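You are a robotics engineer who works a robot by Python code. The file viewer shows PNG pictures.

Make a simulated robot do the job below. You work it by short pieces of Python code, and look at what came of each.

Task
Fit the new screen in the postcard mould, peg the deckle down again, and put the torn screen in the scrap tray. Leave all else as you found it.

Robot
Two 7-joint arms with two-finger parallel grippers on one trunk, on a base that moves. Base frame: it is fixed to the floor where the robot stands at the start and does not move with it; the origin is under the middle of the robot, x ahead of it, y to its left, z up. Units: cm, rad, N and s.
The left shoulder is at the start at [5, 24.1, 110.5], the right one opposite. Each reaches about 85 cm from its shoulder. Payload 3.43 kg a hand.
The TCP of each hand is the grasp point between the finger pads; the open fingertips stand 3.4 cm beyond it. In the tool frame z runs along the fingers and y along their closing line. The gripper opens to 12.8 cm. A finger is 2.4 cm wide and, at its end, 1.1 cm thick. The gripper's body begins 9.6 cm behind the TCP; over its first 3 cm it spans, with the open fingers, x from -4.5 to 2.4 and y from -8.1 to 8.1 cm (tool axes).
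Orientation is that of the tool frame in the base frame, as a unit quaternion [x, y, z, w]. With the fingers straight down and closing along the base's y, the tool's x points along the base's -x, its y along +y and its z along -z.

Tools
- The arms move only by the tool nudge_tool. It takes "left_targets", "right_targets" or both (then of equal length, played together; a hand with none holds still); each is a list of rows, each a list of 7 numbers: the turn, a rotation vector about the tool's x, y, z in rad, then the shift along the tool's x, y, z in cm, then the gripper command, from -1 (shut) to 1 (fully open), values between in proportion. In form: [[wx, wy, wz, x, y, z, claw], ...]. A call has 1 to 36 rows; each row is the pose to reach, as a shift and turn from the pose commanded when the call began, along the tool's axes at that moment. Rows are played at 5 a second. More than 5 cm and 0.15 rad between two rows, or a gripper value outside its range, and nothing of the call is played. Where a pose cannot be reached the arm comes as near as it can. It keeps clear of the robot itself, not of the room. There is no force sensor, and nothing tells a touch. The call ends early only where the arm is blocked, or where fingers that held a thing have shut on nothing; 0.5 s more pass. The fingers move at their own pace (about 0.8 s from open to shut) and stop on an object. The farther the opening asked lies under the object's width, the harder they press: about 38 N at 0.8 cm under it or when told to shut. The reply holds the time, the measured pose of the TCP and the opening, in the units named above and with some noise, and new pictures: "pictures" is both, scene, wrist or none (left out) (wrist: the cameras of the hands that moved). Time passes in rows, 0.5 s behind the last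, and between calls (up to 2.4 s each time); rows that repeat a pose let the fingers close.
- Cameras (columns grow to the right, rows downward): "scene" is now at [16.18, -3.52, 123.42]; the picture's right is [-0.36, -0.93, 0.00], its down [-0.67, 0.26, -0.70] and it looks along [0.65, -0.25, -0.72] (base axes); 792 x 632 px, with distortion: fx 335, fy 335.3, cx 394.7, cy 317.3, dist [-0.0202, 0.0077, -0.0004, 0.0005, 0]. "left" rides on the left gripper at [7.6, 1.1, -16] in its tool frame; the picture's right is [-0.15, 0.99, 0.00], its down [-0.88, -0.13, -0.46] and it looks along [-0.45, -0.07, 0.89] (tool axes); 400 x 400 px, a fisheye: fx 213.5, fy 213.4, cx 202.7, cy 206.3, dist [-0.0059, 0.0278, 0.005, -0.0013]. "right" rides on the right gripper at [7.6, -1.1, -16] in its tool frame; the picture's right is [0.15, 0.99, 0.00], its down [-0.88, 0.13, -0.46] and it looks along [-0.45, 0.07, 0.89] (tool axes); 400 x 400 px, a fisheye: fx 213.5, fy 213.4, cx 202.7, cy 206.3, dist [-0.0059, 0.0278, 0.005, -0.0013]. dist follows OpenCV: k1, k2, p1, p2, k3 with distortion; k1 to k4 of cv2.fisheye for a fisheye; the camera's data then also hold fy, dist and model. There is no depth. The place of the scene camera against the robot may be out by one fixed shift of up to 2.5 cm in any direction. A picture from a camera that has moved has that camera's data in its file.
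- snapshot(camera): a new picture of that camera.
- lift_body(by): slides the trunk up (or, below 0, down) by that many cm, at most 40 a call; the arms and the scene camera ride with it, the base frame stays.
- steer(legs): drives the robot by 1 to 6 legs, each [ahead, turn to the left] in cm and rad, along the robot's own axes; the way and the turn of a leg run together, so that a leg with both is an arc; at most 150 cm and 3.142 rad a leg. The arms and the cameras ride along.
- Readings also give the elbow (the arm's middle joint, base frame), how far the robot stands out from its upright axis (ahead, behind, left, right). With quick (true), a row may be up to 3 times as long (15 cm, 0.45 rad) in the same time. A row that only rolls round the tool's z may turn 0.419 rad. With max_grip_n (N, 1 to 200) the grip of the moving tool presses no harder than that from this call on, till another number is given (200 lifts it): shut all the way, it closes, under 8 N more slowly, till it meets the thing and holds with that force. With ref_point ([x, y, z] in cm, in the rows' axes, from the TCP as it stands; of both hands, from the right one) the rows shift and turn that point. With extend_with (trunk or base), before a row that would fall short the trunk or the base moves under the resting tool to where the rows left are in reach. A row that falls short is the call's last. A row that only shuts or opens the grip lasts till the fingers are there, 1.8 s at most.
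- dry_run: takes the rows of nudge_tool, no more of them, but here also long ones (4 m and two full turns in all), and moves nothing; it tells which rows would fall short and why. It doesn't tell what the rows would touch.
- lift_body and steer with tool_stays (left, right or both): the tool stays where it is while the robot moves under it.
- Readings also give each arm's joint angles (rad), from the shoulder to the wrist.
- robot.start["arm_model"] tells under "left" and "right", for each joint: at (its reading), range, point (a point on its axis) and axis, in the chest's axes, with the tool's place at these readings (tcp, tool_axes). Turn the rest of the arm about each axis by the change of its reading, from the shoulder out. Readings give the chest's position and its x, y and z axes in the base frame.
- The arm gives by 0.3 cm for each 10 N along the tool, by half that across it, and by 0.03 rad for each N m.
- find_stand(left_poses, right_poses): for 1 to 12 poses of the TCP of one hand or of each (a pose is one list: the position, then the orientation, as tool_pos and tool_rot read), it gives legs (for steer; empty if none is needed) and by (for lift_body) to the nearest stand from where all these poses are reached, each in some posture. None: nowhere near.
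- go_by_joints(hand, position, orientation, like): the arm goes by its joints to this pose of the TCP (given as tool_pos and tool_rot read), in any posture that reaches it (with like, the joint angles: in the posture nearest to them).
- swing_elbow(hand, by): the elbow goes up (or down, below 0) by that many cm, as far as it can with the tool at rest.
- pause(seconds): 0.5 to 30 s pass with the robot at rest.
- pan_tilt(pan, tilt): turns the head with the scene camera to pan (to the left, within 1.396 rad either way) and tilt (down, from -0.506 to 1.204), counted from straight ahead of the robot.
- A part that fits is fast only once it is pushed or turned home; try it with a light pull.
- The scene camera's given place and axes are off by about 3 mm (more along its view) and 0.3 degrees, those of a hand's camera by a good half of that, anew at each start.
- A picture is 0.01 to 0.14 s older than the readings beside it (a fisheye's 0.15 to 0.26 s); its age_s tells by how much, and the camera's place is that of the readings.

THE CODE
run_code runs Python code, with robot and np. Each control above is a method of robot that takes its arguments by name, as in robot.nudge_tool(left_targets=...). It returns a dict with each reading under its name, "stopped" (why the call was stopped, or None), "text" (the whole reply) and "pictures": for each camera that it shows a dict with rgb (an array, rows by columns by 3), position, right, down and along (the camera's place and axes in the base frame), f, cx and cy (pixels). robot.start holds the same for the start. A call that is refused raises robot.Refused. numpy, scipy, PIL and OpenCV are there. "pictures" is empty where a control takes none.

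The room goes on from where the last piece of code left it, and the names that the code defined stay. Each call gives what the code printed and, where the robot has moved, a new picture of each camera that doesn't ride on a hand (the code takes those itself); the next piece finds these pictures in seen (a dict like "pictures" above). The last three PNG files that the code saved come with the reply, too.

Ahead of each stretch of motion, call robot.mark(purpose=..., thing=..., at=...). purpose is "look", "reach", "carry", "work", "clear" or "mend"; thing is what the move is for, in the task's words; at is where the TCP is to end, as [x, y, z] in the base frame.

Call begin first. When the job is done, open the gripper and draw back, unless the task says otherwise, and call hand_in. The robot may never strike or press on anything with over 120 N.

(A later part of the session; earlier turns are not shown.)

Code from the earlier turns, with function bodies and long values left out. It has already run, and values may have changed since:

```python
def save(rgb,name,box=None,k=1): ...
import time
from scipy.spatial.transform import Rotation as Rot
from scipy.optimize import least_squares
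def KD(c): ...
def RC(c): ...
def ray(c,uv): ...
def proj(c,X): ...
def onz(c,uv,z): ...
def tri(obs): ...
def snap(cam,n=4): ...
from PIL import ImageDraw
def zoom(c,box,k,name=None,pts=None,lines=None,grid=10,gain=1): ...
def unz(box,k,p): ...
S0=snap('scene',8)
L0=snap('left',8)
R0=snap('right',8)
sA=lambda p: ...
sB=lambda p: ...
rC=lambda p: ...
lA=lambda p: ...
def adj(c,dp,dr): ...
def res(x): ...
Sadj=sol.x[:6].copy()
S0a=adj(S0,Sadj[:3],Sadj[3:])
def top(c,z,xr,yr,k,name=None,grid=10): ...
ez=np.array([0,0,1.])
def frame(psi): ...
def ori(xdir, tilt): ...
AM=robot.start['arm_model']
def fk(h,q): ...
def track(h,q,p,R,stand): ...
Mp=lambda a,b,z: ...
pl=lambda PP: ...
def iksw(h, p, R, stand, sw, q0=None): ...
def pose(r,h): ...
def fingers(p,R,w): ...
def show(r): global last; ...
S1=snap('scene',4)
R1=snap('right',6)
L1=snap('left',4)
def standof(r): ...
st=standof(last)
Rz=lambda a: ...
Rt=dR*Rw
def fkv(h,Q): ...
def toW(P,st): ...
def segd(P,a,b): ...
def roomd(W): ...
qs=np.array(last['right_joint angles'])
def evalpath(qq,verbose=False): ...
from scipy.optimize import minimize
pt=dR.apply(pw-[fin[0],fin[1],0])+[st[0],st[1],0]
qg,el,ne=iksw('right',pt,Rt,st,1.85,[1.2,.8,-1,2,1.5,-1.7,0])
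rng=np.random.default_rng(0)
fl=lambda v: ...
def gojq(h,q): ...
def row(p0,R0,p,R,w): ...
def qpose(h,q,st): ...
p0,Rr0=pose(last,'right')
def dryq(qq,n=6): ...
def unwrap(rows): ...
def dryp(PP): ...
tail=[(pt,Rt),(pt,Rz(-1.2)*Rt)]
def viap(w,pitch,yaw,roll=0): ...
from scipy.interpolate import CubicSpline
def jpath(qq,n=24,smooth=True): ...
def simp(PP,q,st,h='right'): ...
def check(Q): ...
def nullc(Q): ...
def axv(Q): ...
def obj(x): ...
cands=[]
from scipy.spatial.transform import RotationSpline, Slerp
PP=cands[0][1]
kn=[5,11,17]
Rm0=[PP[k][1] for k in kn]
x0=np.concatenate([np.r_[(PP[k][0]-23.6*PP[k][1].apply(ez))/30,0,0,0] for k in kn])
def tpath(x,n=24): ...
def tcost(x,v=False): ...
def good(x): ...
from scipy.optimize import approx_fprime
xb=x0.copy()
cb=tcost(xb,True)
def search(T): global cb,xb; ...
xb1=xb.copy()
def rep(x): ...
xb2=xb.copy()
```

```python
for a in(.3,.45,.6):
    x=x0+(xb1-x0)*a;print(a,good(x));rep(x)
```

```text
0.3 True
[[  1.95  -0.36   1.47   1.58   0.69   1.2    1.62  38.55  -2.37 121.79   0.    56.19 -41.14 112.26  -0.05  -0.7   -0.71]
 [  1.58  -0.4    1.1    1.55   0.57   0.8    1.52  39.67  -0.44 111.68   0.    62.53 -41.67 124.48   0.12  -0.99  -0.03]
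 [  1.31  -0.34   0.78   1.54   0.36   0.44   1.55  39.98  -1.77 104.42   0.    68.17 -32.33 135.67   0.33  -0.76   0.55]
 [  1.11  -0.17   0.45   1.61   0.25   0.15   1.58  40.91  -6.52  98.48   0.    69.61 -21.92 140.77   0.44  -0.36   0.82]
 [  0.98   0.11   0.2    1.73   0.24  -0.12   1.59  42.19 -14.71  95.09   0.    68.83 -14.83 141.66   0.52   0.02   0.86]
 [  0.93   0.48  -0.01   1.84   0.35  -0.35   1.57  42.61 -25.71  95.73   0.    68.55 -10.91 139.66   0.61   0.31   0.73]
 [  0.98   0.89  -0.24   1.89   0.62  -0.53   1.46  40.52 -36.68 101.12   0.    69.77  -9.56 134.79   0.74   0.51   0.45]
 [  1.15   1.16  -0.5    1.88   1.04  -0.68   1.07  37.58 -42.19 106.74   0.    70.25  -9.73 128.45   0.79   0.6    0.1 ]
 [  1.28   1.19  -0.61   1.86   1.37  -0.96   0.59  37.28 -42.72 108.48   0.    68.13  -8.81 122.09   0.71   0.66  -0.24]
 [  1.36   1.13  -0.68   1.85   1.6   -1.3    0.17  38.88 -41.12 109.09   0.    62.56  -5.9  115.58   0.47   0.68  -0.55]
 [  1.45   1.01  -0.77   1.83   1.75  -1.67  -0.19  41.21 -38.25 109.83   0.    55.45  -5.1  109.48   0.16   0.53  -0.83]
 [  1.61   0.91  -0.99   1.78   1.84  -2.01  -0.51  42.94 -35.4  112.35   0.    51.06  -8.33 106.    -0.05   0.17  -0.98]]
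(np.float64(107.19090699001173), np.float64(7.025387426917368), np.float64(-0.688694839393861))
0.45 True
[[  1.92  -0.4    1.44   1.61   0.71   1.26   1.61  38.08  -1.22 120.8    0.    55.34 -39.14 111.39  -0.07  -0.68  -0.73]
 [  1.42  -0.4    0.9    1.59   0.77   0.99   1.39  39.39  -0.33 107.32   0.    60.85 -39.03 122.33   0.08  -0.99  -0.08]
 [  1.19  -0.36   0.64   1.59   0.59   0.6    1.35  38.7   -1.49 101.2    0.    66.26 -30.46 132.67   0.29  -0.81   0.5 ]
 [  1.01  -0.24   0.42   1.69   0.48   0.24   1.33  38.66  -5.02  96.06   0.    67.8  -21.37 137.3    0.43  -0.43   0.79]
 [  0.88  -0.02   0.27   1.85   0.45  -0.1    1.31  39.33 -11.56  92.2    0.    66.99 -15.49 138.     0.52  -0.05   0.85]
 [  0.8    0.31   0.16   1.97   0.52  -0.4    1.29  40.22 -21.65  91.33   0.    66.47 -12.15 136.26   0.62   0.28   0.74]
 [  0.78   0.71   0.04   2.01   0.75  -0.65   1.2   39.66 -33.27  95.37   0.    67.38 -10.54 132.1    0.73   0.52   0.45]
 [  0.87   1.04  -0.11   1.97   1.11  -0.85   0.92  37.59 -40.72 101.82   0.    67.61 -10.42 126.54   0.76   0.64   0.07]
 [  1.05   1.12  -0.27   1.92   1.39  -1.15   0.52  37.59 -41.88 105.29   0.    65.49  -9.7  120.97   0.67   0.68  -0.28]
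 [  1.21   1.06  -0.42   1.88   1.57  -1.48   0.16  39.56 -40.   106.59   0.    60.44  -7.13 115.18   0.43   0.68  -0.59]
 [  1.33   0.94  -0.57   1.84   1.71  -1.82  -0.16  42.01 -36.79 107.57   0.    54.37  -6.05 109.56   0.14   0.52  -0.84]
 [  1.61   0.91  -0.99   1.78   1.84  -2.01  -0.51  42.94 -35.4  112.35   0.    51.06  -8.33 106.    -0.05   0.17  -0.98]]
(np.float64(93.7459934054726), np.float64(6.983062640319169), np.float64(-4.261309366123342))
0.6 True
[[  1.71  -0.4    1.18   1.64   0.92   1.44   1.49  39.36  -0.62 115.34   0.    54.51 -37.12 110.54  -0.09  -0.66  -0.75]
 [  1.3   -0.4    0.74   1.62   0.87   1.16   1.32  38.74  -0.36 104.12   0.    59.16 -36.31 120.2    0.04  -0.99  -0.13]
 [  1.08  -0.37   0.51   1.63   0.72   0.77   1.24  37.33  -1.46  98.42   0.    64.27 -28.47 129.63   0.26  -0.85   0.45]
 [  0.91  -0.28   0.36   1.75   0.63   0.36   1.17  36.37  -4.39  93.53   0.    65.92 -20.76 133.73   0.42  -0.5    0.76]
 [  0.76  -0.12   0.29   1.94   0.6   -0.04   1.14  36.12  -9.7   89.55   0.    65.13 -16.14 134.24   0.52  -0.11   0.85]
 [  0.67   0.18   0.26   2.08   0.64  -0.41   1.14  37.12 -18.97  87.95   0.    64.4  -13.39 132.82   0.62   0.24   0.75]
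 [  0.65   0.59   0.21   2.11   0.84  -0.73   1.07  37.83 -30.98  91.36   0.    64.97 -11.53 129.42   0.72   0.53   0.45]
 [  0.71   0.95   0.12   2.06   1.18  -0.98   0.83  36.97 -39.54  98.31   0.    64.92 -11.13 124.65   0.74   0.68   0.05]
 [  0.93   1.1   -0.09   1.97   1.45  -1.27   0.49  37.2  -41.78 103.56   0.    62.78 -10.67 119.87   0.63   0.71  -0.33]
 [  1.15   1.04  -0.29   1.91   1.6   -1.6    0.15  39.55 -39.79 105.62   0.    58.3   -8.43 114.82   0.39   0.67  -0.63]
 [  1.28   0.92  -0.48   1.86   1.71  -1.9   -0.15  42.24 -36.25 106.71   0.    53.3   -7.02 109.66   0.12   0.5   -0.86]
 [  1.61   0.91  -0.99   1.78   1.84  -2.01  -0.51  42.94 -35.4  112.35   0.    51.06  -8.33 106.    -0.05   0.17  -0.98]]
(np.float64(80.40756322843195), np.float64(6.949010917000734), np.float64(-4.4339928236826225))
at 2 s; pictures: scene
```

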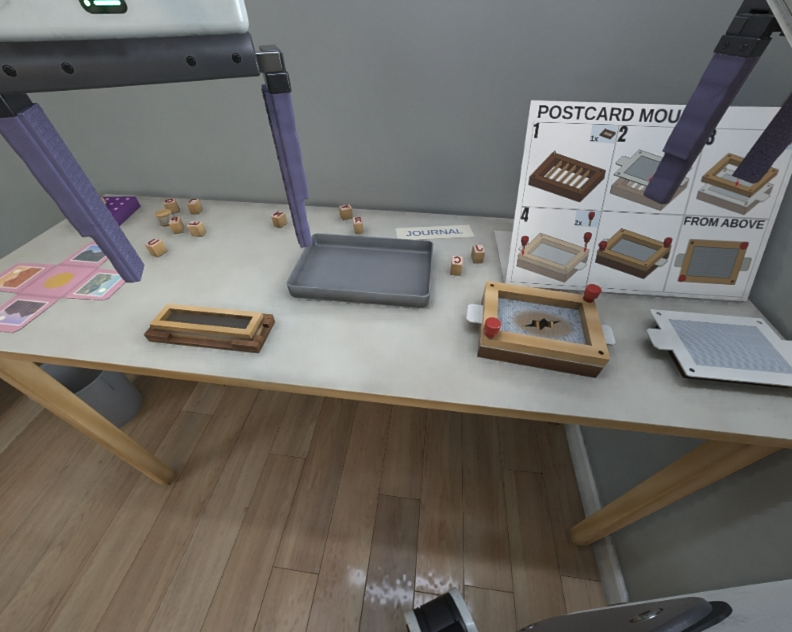

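```python
cmd={h:[*pose(last,h),12.8] for h in('left','right')}
def mkrows(h,PW):
    p0,R0,_=cmd[h];return unwrap([row(p0,R0,p,R,w) for p,R,w in PW])
def play(left=None,right=None,dry=False,**kw):
    d={h:list(v) for h,v in(('left',left),('right',right)) if v}
    n=max(len(v) for v in d.values())
    for v in d.values(): v+=[v[-1]]*(n-len(v))
    a={h+'_targets':mkrows(h,v) for h,v in d.items()}
    t=robot.dry_run(**a)['text']
    if dry or not t.startswith('every'): print('DRY',n,t);return None
    r=robot.nudge_tool(**a,**kw);show(r)
    extra=[l for l in r['text'].split('\n') if l.split(':')[0] not in robot.start]
    if extra:print(extra)
    for h,v in d.items():
        cmd[h]=[np.array(v[-1][0]),v[-1][1],v[-1][2]]
        p,R=pose(r,h);print(h,'rows',n,'err',p-cmd[h][0],np.round((R*cmd[h][1].inv()).as_rotvec(),4).tolist())
    return r
x=x0+(xb1-x0)*.35;print(good(x))
P,R=tpath(x,600)
ds=np.maximum(np.linalg.norm(np.diff(P,axis=0),axis=1)/4.8,(R[:-1].inv()*R[1:]).magnitude()/.138);s=np.r_[0,np.cumsum(ds)];n=int(np.ceil(s[-1]));print(n)
idx=np.round(np.interp(np.linspace(0,s[-1],n+1)[1:],s,np.arange(601))).astype(int)
PW=[(P[i],R[i],max(0,12.8*(1-(k+1)/15))) for k,i in enumerate(idx)]
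robot.mark(purpose='reach',thing='postcard mould',at=fl(pt))
r=play(right=PW[:20])
if r and not r['stopped'] and r['right_joint angles'][2]<.9 and r['right_elbow'][2]>91: r=play(right=PW[20:])
```

```text
True
51
stopped None t 7.4
left [43.9, 16.21, 108.55] [-0.175, 0.985, 0.0, -0.001] w 12.79 q [1.883, 0.143, -1.288, 1.335, 1.815, -1.95, 1.285] el [25.62, 37.3, 120.64]
right [68.78, -24.89, 138.48] [0.316, -0.146, 0.839, 0.419] w 0.0 q [1.051, -0.089, 0.337, 1.616, 0.981, 0.386, 1.014] el [41.39, -9.08, 97.0]
[2.34, 0.76, 0.353] [57.8, 28.0, 33.3, 49.7] [2.92, 0.61, 110.63]
["right joints allow a turn about the tool's z of: [2.094, -2.269]"]
right rows 20 err [-0.16 -0.26 -0.13] [-0.0034, 0.0, -0.0046]
stopped None t 14.7
left [43.9, 16.21, 108.55] [-0.175, 0.985, 0.0, -0.001] w 12.79 q [1.888, 0.141, -1.288, 1.328, 1.819, -1.953, 1.281] el [25.68, 37.12, 120.67]
right [51.07, -8.31, 105.91] [0.791, -0.606, -0.07, -0.052] w 0.0 q [1.679, 0.932, -1.089, 1.766, 1.873, -1.965, -0.527] el [42.64, -35.84, 113.42]
[2.34, 0.76, 0.353] [48.9, 28.0, 33.3, 55.1] [2.81, 0.56, 110.25]
["right joints allow a turn about the tool's z of: [3.491, -2.443]"]
right rows 31 err [ 0.01  0.02 -0.09] [-0.0006, 0.0025, 0.0011]
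at 15 s; pictures: scene
```

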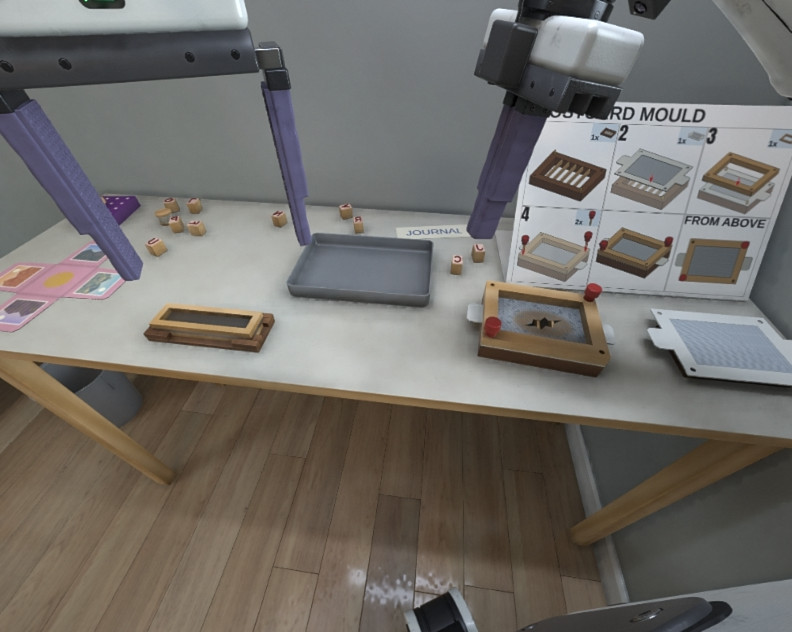

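```python
R2=snap('right',6);S2=snap('scene',4)
zoom(R2,(0,0,400,400),3,'a.png',grid=50)
# door casing edge (vertical line) seen from R0, S0, L0
def vline(obs):
    A_=[];b_=[]
    for c,uv in obs:
        d=ray(c,uv)[:2];n=np.array([-d[1],d[0]])/np.linalg.norm(d);A_.append(n);b_.append(n@c['position'][:2])
    x=np.linalg.lstsq(np.array(A_),np.array(b_),rcond=None);return x[0],np.array(A_)@x[0]-b_
zoom(S0,(470,250,792,632),3,'b.png',grid=20)
print(vline([(R0,unz((20,0),4,(100,72))),(R0,unz((20,0),4,(450,268))),(S0a,(785,317)),(S0a,(650,420))]))
print(vline([(R0,unz((20,0),4,(100,116))),(R0,unz((20,0),4,(450,282))),(S0a,(785,312)),(S0a,(650,416))]))
```

```text
(array([ 26.03, -56.71]), array([ 0.2 , -0.24,  0.54, -0.5 ]))
(array([ 26.43, -56.72]), array([ 0.14, -0.17,  0.57, -0.54]))
at 15 s; pictures: a.png, b.png
```

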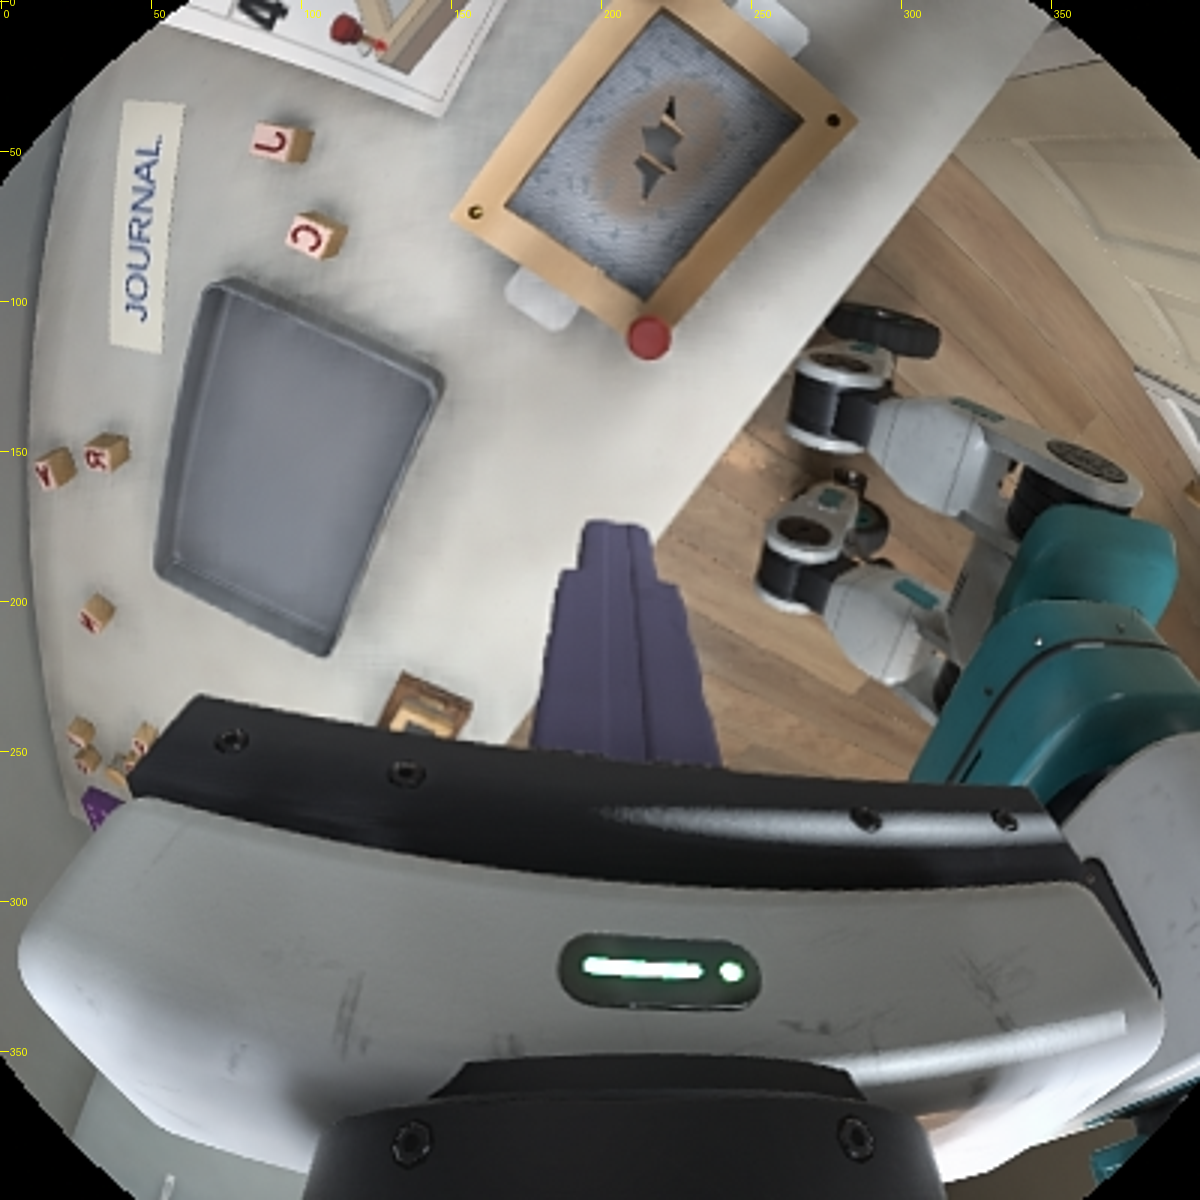

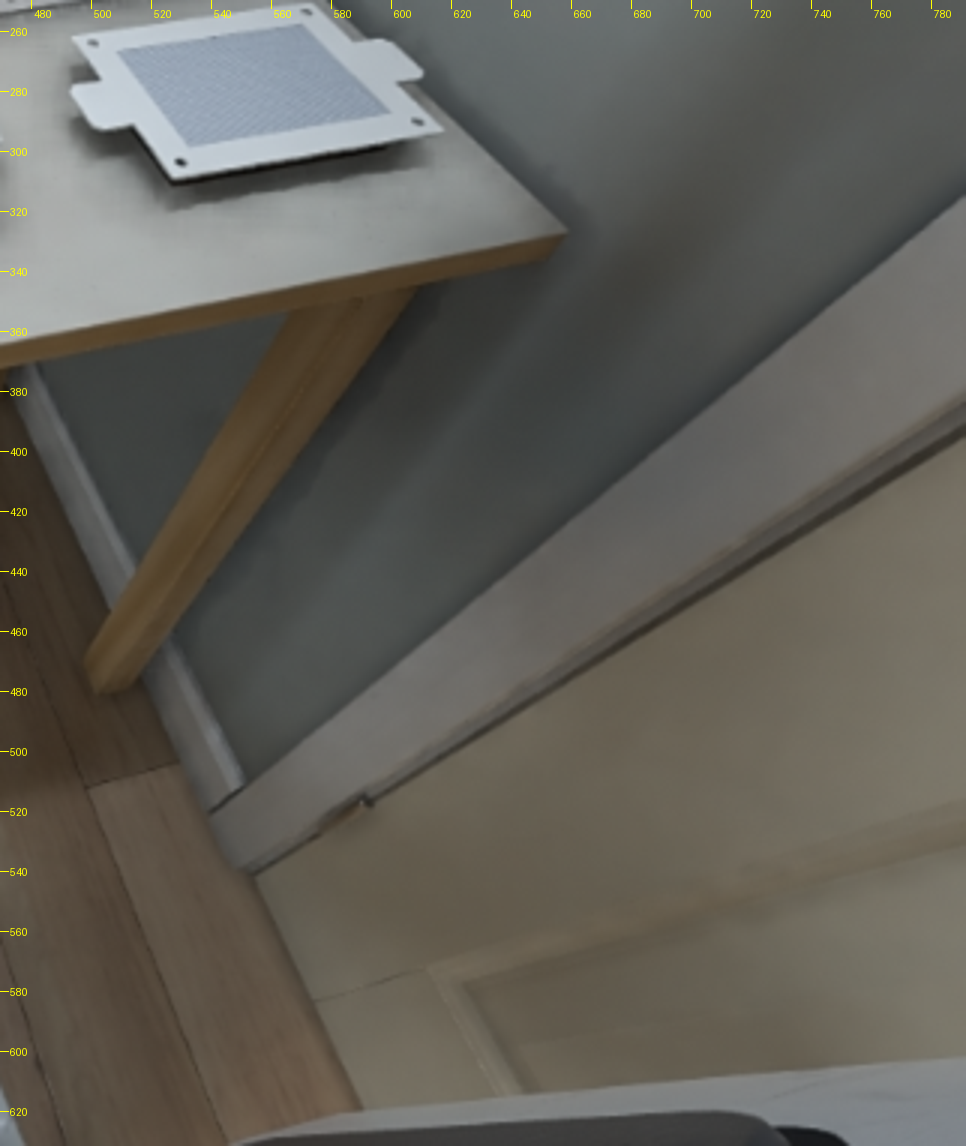

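```python
robot.mark(purpose='reach',thing='postcard mould',at=[53,-25,106])
r=robot.steer(legs=[[13,0.24],[1.1,-0.76]]);show(r)
print(r['text'][-300:])
```

```text
stopped None t 18.2
left [58.86, 0.65, 108.56] [0.073, 0.997, 0.0, 0.0] w 12.79 q [1.888, 0.14, -1.288, 1.328, 1.819, -1.953, 1.281] el [52.86, 27.49, 120.92]
right [53.45, -24.33, 106.0] [-0.616, 0.782, 0.056, 0.068] w 0.0 q [1.677, 0.932, -1.089, 1.77, 1.873, -1.963, -0.525] el [32.6, -44.44, 113.38]
[15.09, 6.52, -0.147] [48.8, 28.0, 33.2, 55.1] [15.34, 6.55, 110.47]
: [32.6, -44.44, 113.38]
trunk travel left (down, up): [-27.5, 12.6]
robot x, y, heading: [15.09, 6.52, -0.147]
stands out: [48.8, 28.0, 33.2, 55.1]
chest position: [15.34, 6.55, 110.47]
chest axes: [[0.9893, -0.146, 0.0], [0.146, 0.9893, 0.0001], [0.0, -0.0001, 1.0]]
head pan, tilt: [-0.367, 0.798]
at 18 s; pictures: scene
```

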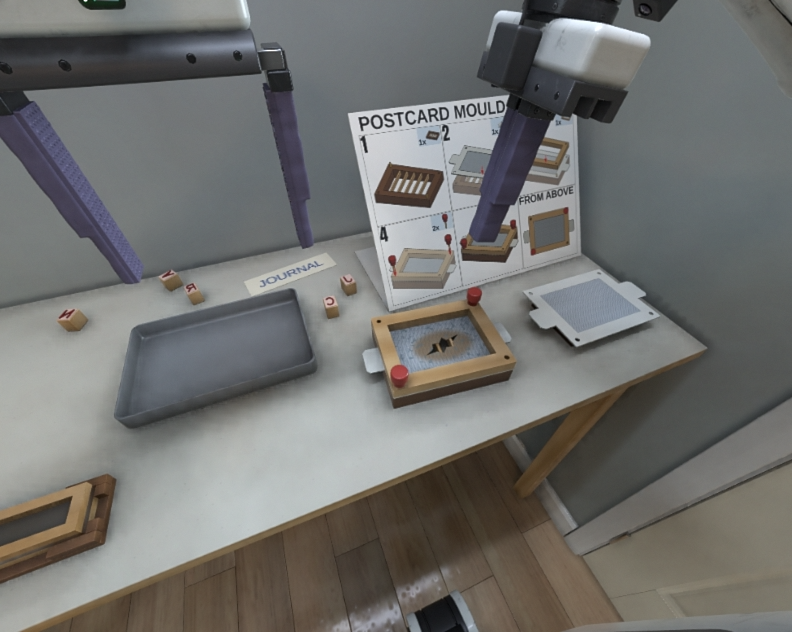

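```python
for h in cmd: cmd[h][:2]=pose(last,h)
S3=snap('scene',8);R3=snap('right',8);L3=snap('left',8);last3=last
zoom(R3,(0,0,400,260),4,'a.png',grid=20);zoom(L3,(0,0,400,260),4,'b.png',grid=20);zoom(S3,(350,255,670,420),5,'c.png',grid=20)
for c,rr,h in((R0,robot.start,'right'),(R3,last,'right'),(L0,robot.start,'left'),(L3,last,'left')):
    p,R=pose(rr,h);print(h,R.inv().apply(c['position']-p),np.round(R.inv().apply(RC(c)),4).tolist())
```

```text
right [  7.61  -0.94 -16.01] [[0.146, 0.9893, 0.0001], [-0.88, 0.1299, -0.4569], [-0.452, 0.0666, 0.8895]]
right [  7.64  -1.09 -15.86] [[0.1443, 0.9895, 0.0001], [-0.8817, 0.1286, -0.454], [-0.4493, 0.0655, 0.891]]
left [  7.4    1.15 -15.95] [[-0.1446, 0.9895, -0.0005], [-0.8797, -0.1287, -0.4578], [-0.4531, -0.0658, 0.889]]
left [  7.54   1.29 -15.94] [[-0.1465, 0.9892, -0.0008], [-0.881, -0.1308, -0.4547], [-0.4499, -0.0659, 0.8906]]
at 18 s; pictures: a.png, b.png, c.png
```

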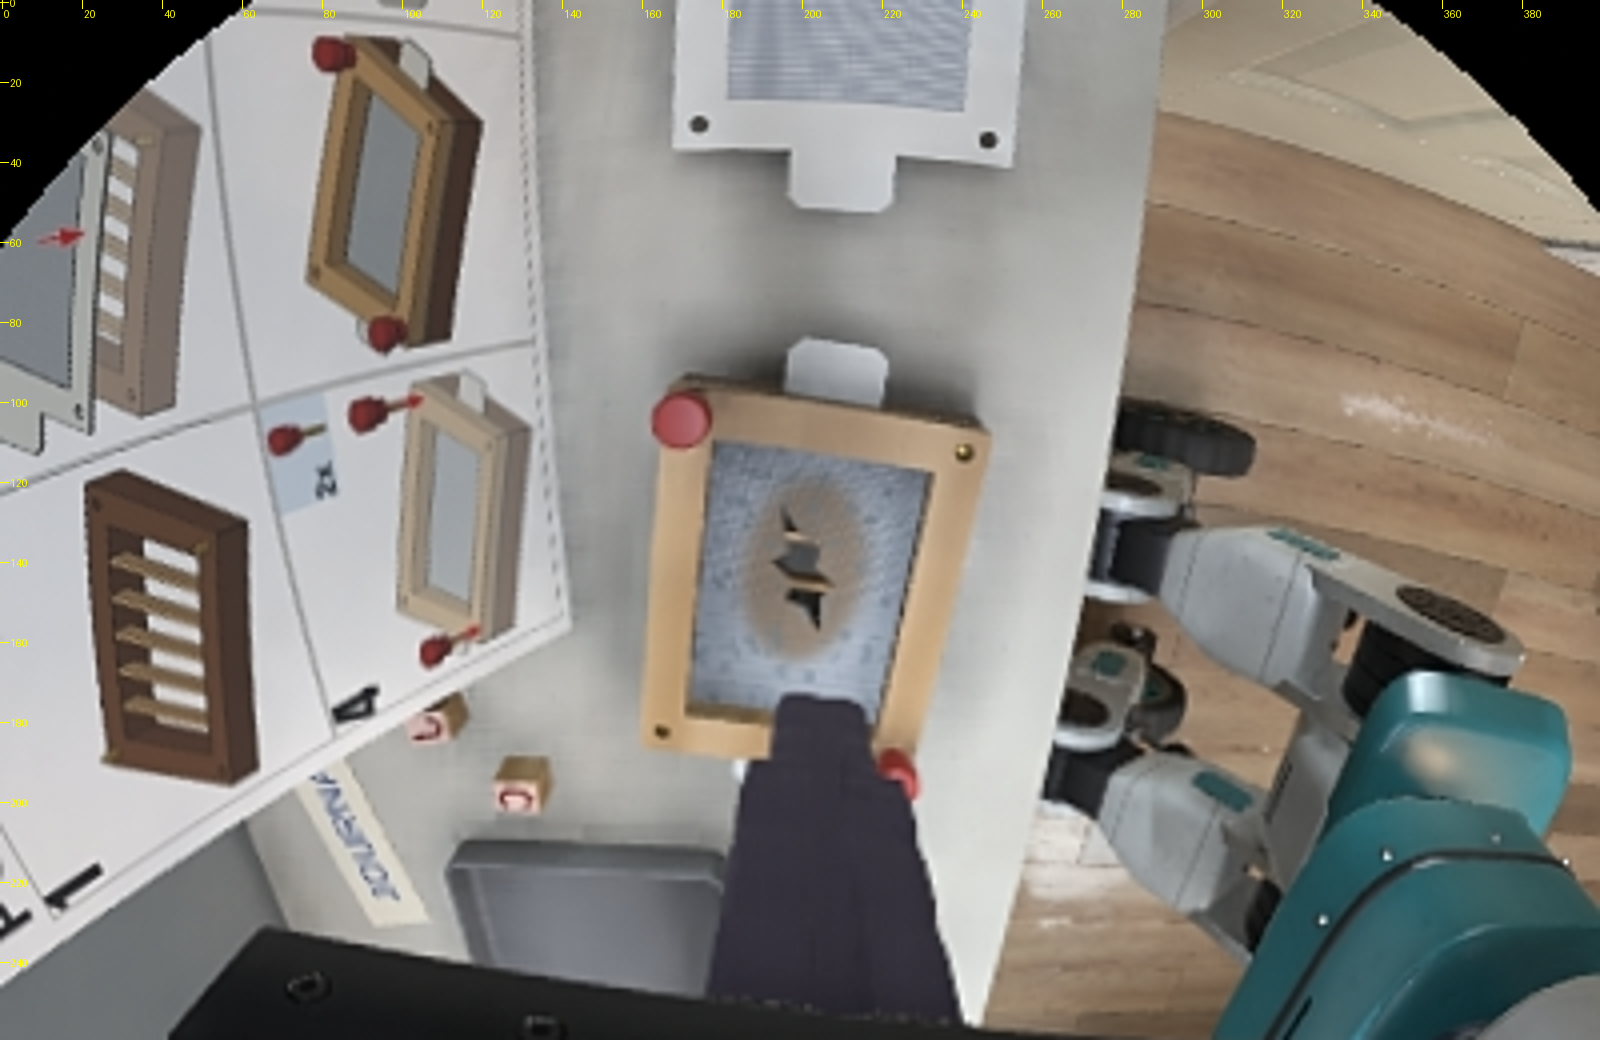

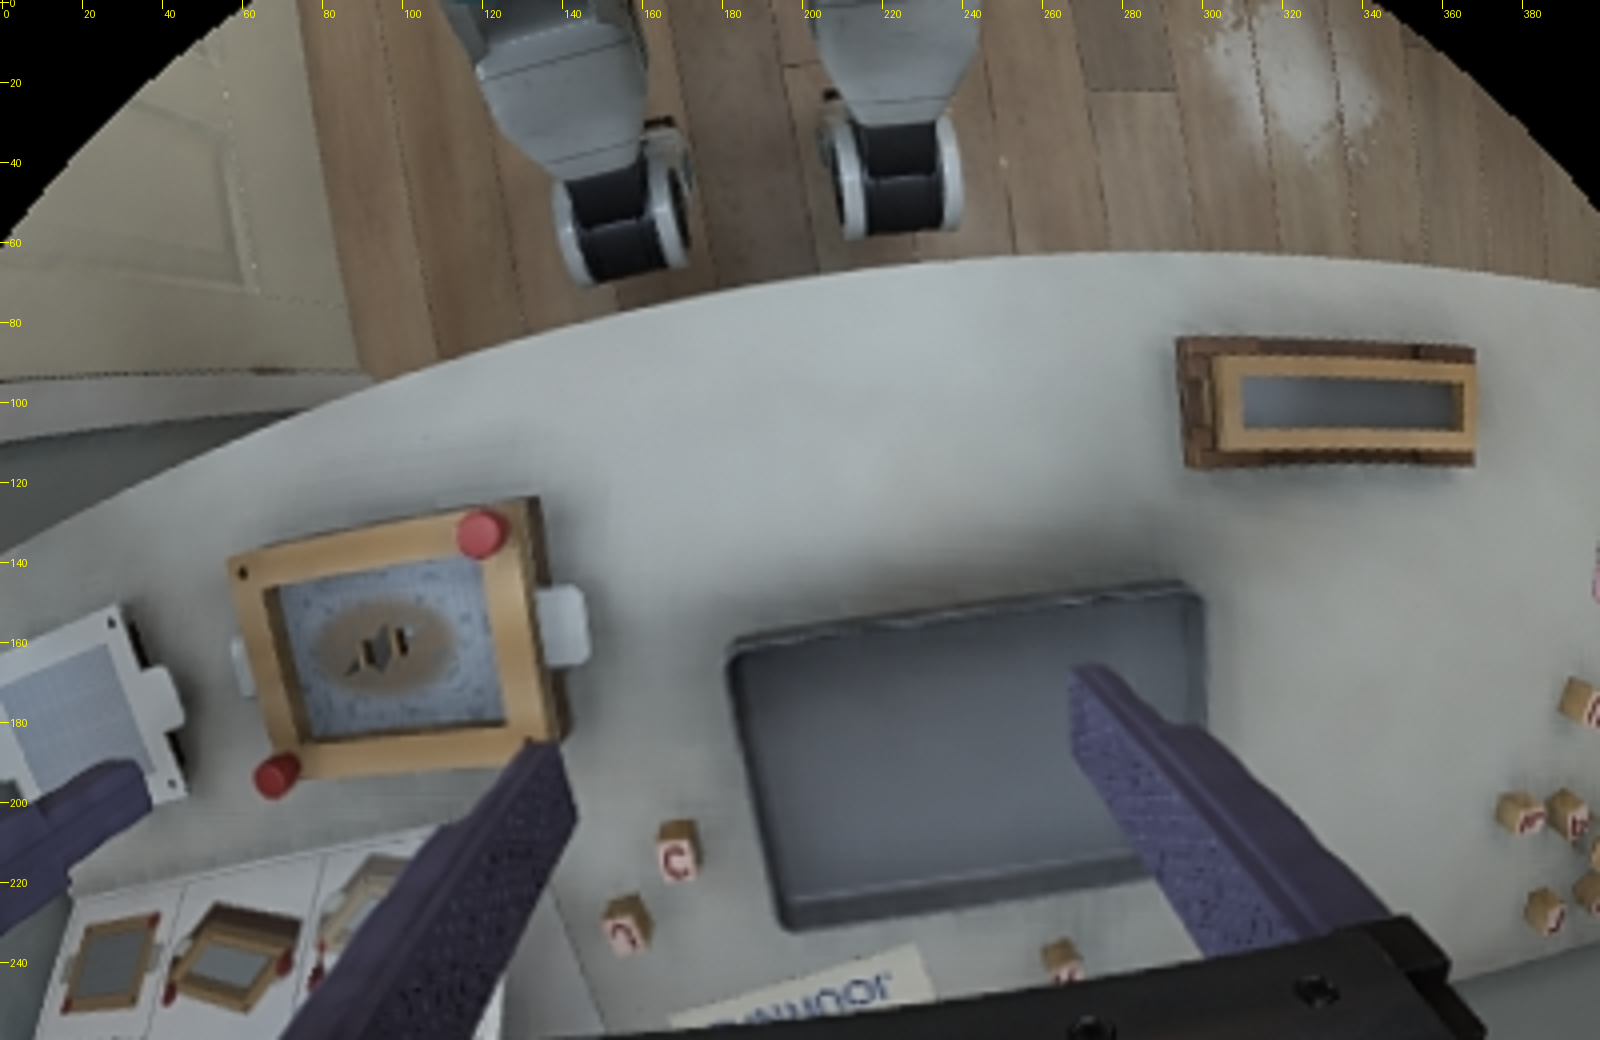

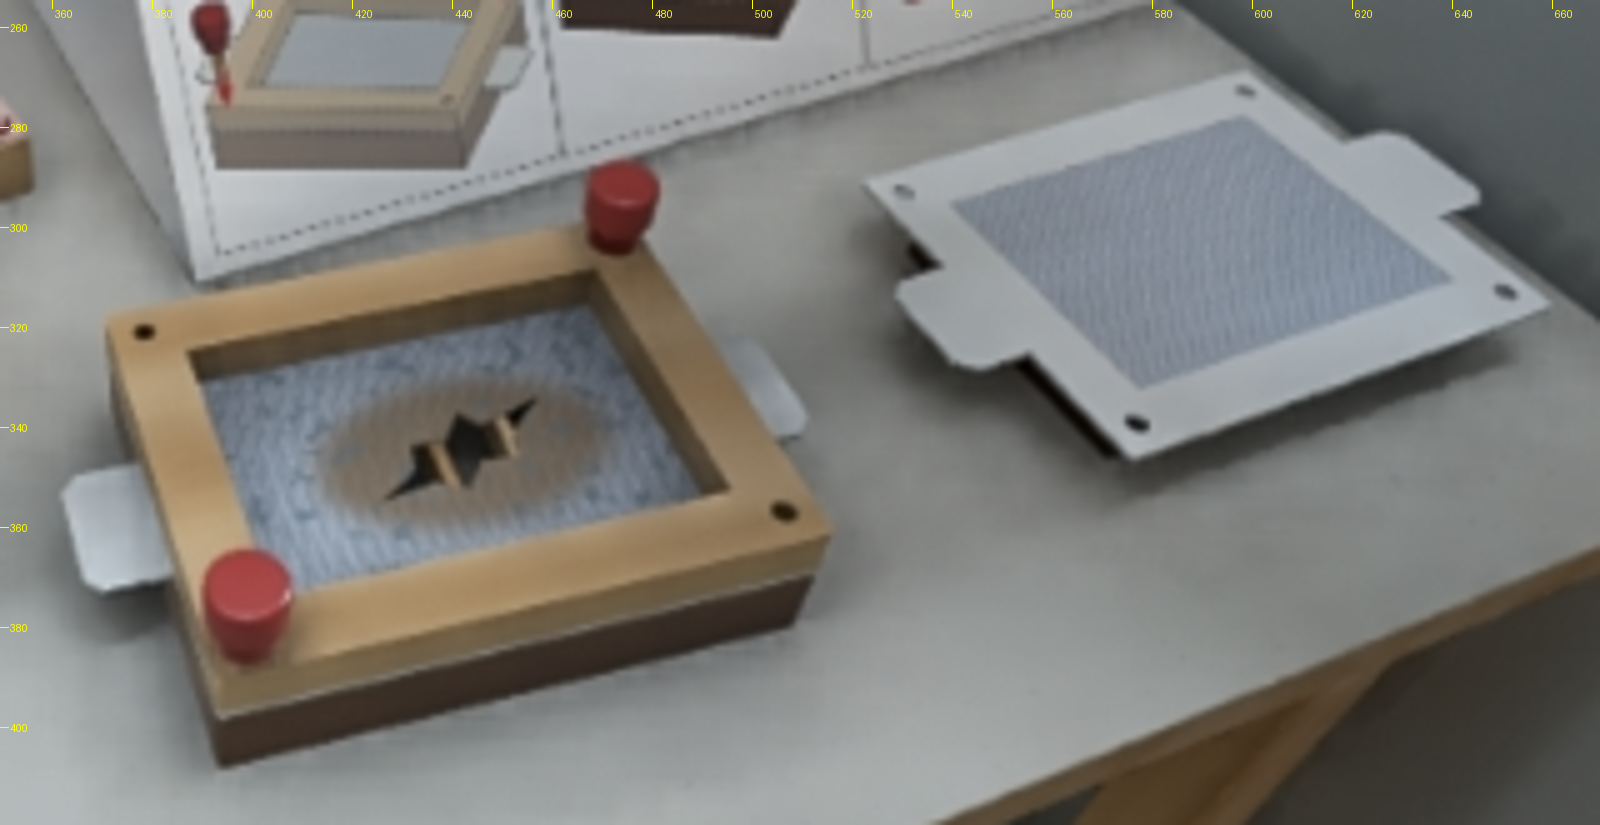

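```python
from scipy.ndimage import map_coordinates, gaussian_filter1d
def mount(c,m):
    M=RC(c);return adj(c,M.T@m[:3],M.T@m[3:])
def samp(c,p):
    im=np.asarray(c['rgb'],float);return np.stack([map_coordinates(im[...,k],[p[...,1],p[...,0]],order=1,mode='nearest') for k in range(3)],-1)
def findedge(c,X,T,rad=2.5,thr=5):
    p=proj(c,X);t=proj(c,X+.02*T)-p;t/=np.linalg.norm(t,axis=1)[:,None]+1e-12;n=np.c_[-t[:,1],t[:,0]]
    s=np.arange(-rad-1.5,rad+1.51,.125)
    I=np.mean([samp(c,p[:,None]+n[:,None]*s[None,:,None]+t[:,None]*o) for o in(-.6,0,.6)],0)
    g=np.linalg.norm(gaussian_filter1d(I,5,axis=1,order=1),axis=2)*8
    m=np.abs(s)<=rad;gi=g[:,m];k=gi.argmax(1);H,W=np.shape(c['rgb'])[:2]
    ok=(k>0)&(k<m.sum()-1)&(gi.max(1)>thr)&(p[:,0]>3)&(p[:,1]>3)&(p[:,0]<W-4)&(p[:,1]<H-4)
    return p+n*s[m][k][:,None],n,ok
def seg(a,b,n=10):
    a=np.array(a,float);b=np.array(b,float);t=(np.arange(n)+.7)/(n+.4);return np.c_[a+t[:,None]*(b-a),np.tile((b-a)/np.linalg.norm(b-a),(n,1))]
def rect(ha,hb,z,n=10):
    c=[(ha,hb,z),(ha,-hb,z),(-ha,-hb,z),(-ha,hb,z)];return np.vstack([seg(c[i],c[(i+1)%4],n) for i in range(4)])
def circ(a,b,z,r,n=10):
    t=np.arange(n)*2*np.pi/n;return np.c_[a+r*np.cos(t),b+r*np.sin(t),np.full(n,z),-np.sin(t),np.cos(t),np.zeros(n)]
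def tab(s,hb,tw,tl,z):
    return np.vstack([seg((tw,s*(hb+.6),z),(tw,s*(tl-.5),z),3),seg((-tw,s*(hb+.6),z),(-tw,s*(tl-.5),z),3),seg((-tw+.5,s*tl,z),(tw-.5,s*tl,z),4)])
def place(E,p,R): return np.c_[R.apply(E[:,:3])+p,R.apply(E[:,3:])]
G=dict(cx=54.8,cy=-20.93,psi=-.239,zd=85.75,ha=6.5,hb=8.5,ia=4.5,ib=6.5,pa=5.5,pb=7.5,rh=.33,nx=50.32,ny=-47.77,npsi=-.135,zn=84.1,tw=2.,tl=10.9,zs=84.05,zp=88.25,rp=1.05,rs=.35)
def model(g):
    g=type('o',(),g)
    E1=np.vstack([rect(g.ha,g.hb,g.zd),rect(g.ia,g.ib,g.zd),circ(g.pa,g.pb,g.zd,g.rh),circ(-g.pa,-g.pb,g.zd,g.rh),tab(1,g.hb,g.tw,g.tl,g.zs),tab(-1,g.hb,g.tw,g.tl,g.zs),circ(-g.pa,g.pb,g.zp,g.rp),circ(g.pa,-g.pb,g.zp,g.rp)])
    E2=np.vstack([rect(g.ha,g.hb,g.zn),rect(g.ia,g.ib,g.zn),tab(1,g.hb,g.tw,g.tl,g.zn),tab(-1,g.hb,g.tw,g.tl,g.zn)]+[circ(i*g.pa,j*g.pb,g.zn,g.rs) for i in(-1,1) for j in(-1,1)])
    return np.vstack([place(E1,[g.cx,g.cy,0],Rz(g.psi)),place(E2,[g.nx,g.ny,0],Rz(g.npsi))])
MT={'S':np.r_[RC(S0)@Sadj[:3],RC(S0)@Sadj[3:]],'L':np.zeros(6),'R':np.zeros(6)}
views=[('S',S0),('S',S1),('S',S3),('L',L0),('L',L1),('L',L3),('R',R0),('R',R1),('R',R2),('R',R3)]
def bundle(views,G,MT,rads=(3,1.5,1.2)):
    keys=list(G);nv=len(views);x=np.r_[[G[k] for k in keys],np.concatenate([MT[k] for k in 'SLR']),np.zeros(6*nv)];ng=len(keys)
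    def un(x):
        mt=dict(zip('SLR',x[ng:ng+18].reshape(3,6)));pv=x[ng+18:].reshape(nv,6)
        return dict(zip(keys,x[:ng])),mt,pv,[mount(c,mt[k]+pv[i]) for i,(k,c) in enumerate(views)]
    for rad in rads:
        g,mt,pv,cs=un(x);E=model(g);ms=[findedge(c,E[:,:3],E[:,3:],rad) for c in cs]
        def f(x):
            g,mt,pv,cs=un(x);E=model(g);r=[]
            for c,(q,n,ok) in zip(cs,ms):
                e=((proj(c,E[ok,:3])-q[ok])*n[ok]).sum(1)/.3;r.append(.6*np.sign(e)*np.sqrt(np.log1p(e*e)))
            r+=[mt['S']/np.repeat([1.5,.005],3),mt['L']/np.repeat([.15,.003],3),mt['R']/np.repeat([.15,.003],3),(pv/np.repeat([.04,.001],3)).ravel()]
            return np.concatenate(r)
        x=least_squares(f,x,x_scale='jac',max_nfev=15).x
    return un(x)
t0=time.time();G,MT,pv,cs=bundle(views,G,MT);print(time.time()-t0)
print({k:round(v,3) for k,v in G.items()});print({k:np.round(v,4).tolist() for k,v in MT.items()});print(np.round(pv*[1,1,1,1e3,1e3,1e3],2))
E=model(G)
def dots(c,box,k,X,name=None,gain=1,col='lime'):
    im=zoom(c,box,k,gain=gain);d=ImageDraw.Draw(im)
    for p in proj(c,X):
        x,y=(p[0]-box[0]+.5)*k,(p[1]-box[1]+.5)*k;d.ellipse([x-1.5,y-1.5,x+1.5,y+1.5],fill=col)
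    if name:im.save(name)
    return im
dots(cs[-1],(145,0,275,210),6,E[:,:3],'a.png');dots(cs[2],(350,255,670,420),5,E[:,:3],'b.png')
```

```text
5.583643913269043
{'cx': np.float64(54.787), 'cy': np.float64(-20.907), 'psi': np.float64(-0.241), 'zd': np.float64(85.807), 'ha': np.float64(6.533), 'hb': np.float64(8.536), 'ia': np.float64(4.513), 'ib': np.float64(6.51), 'pa': np.float64(5.518), 'pb': np.float64(7.518), 'rh': np.float64(0.318), 'nx': np.float64(50.235), 'ny': np.float64(-47.86), 'npsi': np.float64(-0.138), 'zn': np.float64(83.994), 'tw': np.float64(2.025), 'tl': np.float64(10.949), 'zs': np.float64(84.202), 'zp': np.float64(88.134), 'rp': np.float64(1.07), 'rs': np.float64(0.322)}
{'S': [0.9746, 0.6305, 1.4253, -0.0028, -0.0018, -0.0009], 'L': [0.1358, -0.0299, -0.173, -0.0002, -0.0014, 0.0013], 'R': [-0.1239, -0.0831, 0.2016, 0.0005, 0.0005, 0.0016]}
[[-0.   -0.01 -0.    0.17 -0.08 -0.24]
 [ 0.05  0.06 -0.03 -1.44  1.54  0.36]
 [-0.04 -0.05  0.04  1.16 -1.53 -0.16]
 [-0.01 -0.05 -0.02  1.41 -0.69  1.12]
 [ 0.02  0.01  0.01 -0.34  0.63 -0.16]
 [-0.01  0.04 -0.   -1.1  -0.09 -0.81]
 [ 0.   -0.   -0.    0.06  0.02  0.46]
 [-0.   -0.04 -0.01  0.88 -0.11  0.19]
 [-0.01 -0.03 -0.03  0.99 -0.33  0.04]
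 [ 0.    0.06  0.05 -1.87  0.48 -0.52]]
at 18 s; pictures: a.png, b.png
```

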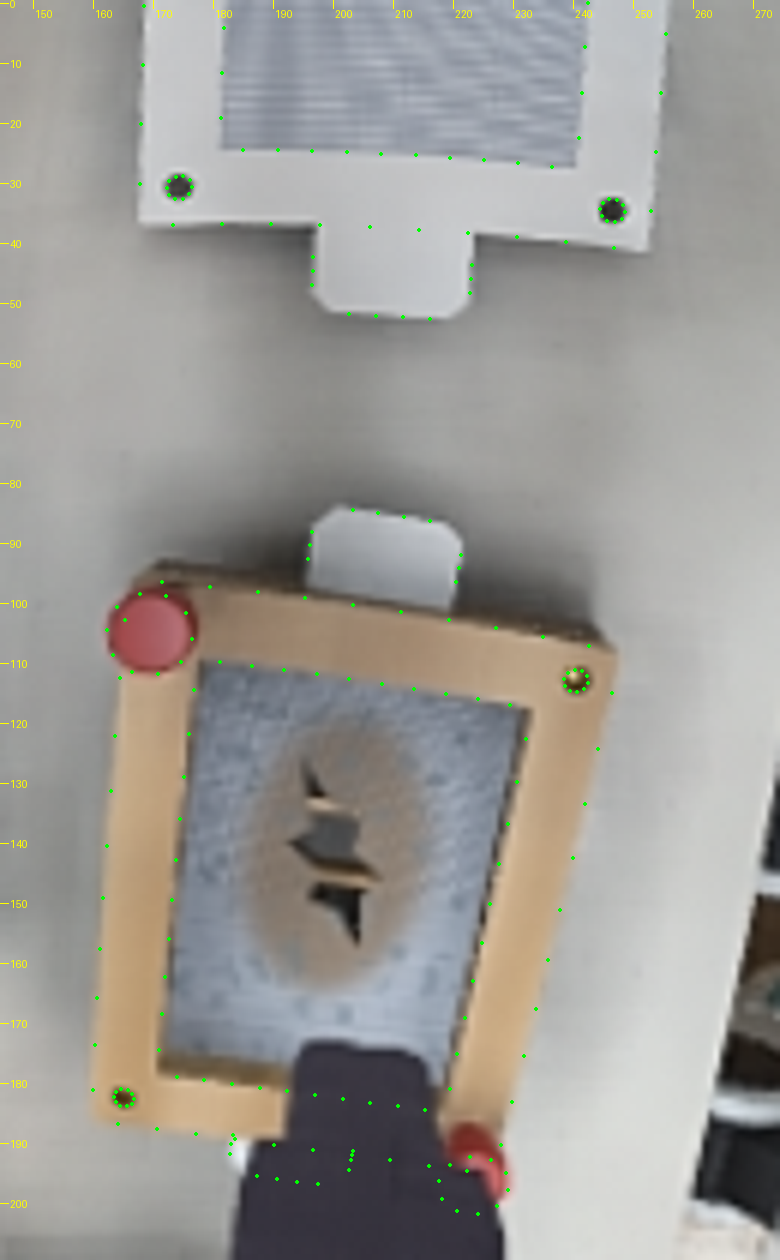

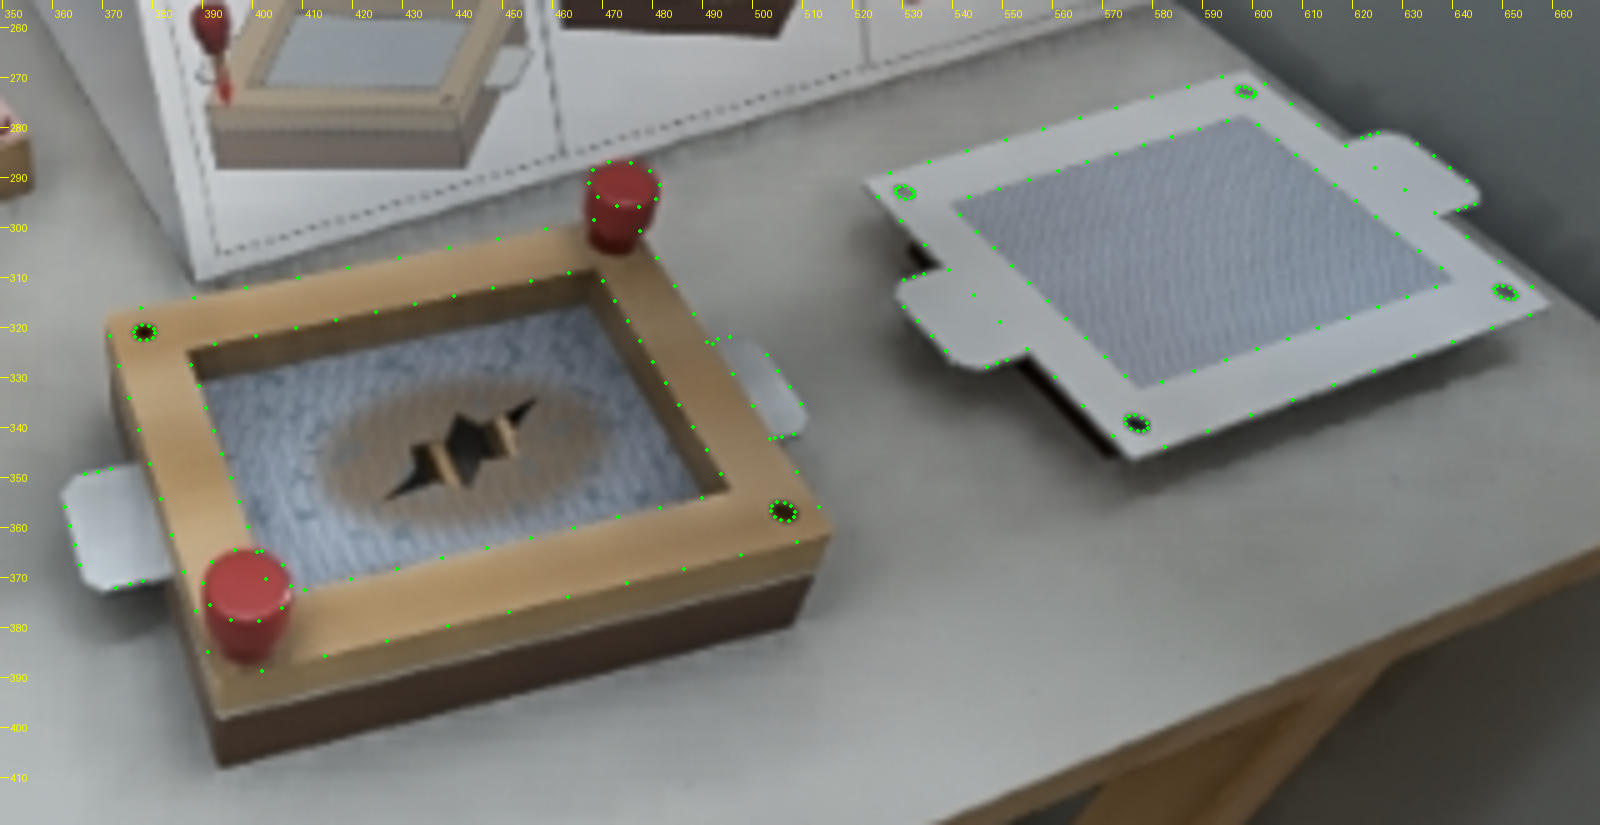

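```python
C=np.array([G['cx'],G['cy'],0]);A,B=frame(G['psi']);rad=np.radians
def path(h,wps,n=None,v=3.5,om=.13,ease=True,start=None):
    # smooth path through waypoints (p,R,w)
    W=[tuple(start or cmd[h])]+list(wps);P=np.array([w[0] for w in W],float);RR=Rot.concatenate([w[1] for w in W]);ww=np.array([w[2] for w in W],float)
    d=np.maximum(np.linalg.norm(np.diff(P,axis=0),axis=1)/v,(RR[:-1].inv()*RR[1:]).magnitude()/om)+1e-6;s=np.r_[0,np.cumsum(d)]
    if n is None:n=int(np.ceil(s[-1]))+(2 if ease else 0)
    sp=np.ones(n)
    if ease and n>=5: sp[0]=.5;sp[-1]=.3;sp[-2]=.65
    t=np.minimum(np.cumsum(sp)/sp.sum()*s[-1],s[-1]);Rs=Slerp(s,RR)(t)
    Pp=np.array([np.interp(t,s,P[:,j]) for j in range(3)]).T
    if len(W)>2 and n>3:
        Q=np.vstack([P[0],Pp]);Pp[:-1]=.25*Q[:-2]+.5*Q[1:-1]+.25*Q[2:]
    return [(Pp[i],Rs[i],np.interp(t[i],s,ww)) for i in range(n)]
def tcp(contact,R,depth): return np.array(contact)-(3.4-depth)*R.apply(ez)
RL=ori(B,rad(22));RR_=ori(-B,rad(11))
pegL=tcp(Mp(-5.5,7.5,87.7),RL,1.1)
prsR=tcp(Mp(-5.5,1.8,85.8+.2),RR_,0)
Lp=path('left',[(pegL+7*ez,RL,4.5),(pegL+2.6*ez,RL,4.5)])
Rp=path('right',[(prsR+5*ez,RR_,0),(prsR+1.5*ez,RR_,0)],n=len(Lp))
play(left=Lp+[(pegL,RL,4.5),(pegL+3*ez,RL,4.5)],right=Rp+[(prsR-.4*ez,RR_,0)],dry=True)
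robot.mark(purpose='reach',thing='near peg of the deckle',at=fl(pegL))
r=play(left=Lp,right=Rp)
def shots(n=4):
    return snap('scene',n),snap('left',n),snap('right',n)
def cal(k,c): return mount(c,MT[k])
if r:
    S4,L4,R4=shots();last4=last
    dots(cal('L',L4),(50,0,400,280),4,E[:,:3],'a.png');dots(cal('R',R4),(0,0,350,280),4,E[:,:3],'b.png')
```

```text
DRY 19 every row is in reach
stopped None t 22.0
left [51.54, -11.45, 92.59] [0.772, 0.606, -0.151, 0.116] w 4.5 q [1.539, 0.113, -1.412, 1.642, 1.609, -1.351, -0.141] el [54.76, 26.71, 109.68]
right [49.79, -18.6, 90.55] [-0.615, 0.783, 0.058, 0.074] w 0.0 q [1.417, 1.031, -1.271, 2.15, 1.663, -1.578, -0.363] el [30.17, -45.83, 108.24]
[15.09, 6.52, -0.147] [45.7, 28.0, 30.9, 56.2] [15.34, 6.55, 110.46]
["left joints allow a turn about the tool's z of: [2.793, -3.142]", "right joints allow a turn about the tool's z of: [3.316, -2.618]"]
left rows 17 err [0.09 0.02 0.16] [0.0016, 0.0036, 0.0009]
right rows 17 err [ 0.07 -0.13 -0.29] [-0.0036, 0.0007, 0.0022]
at 22 s; pictures: scene, a.png, b.png
```

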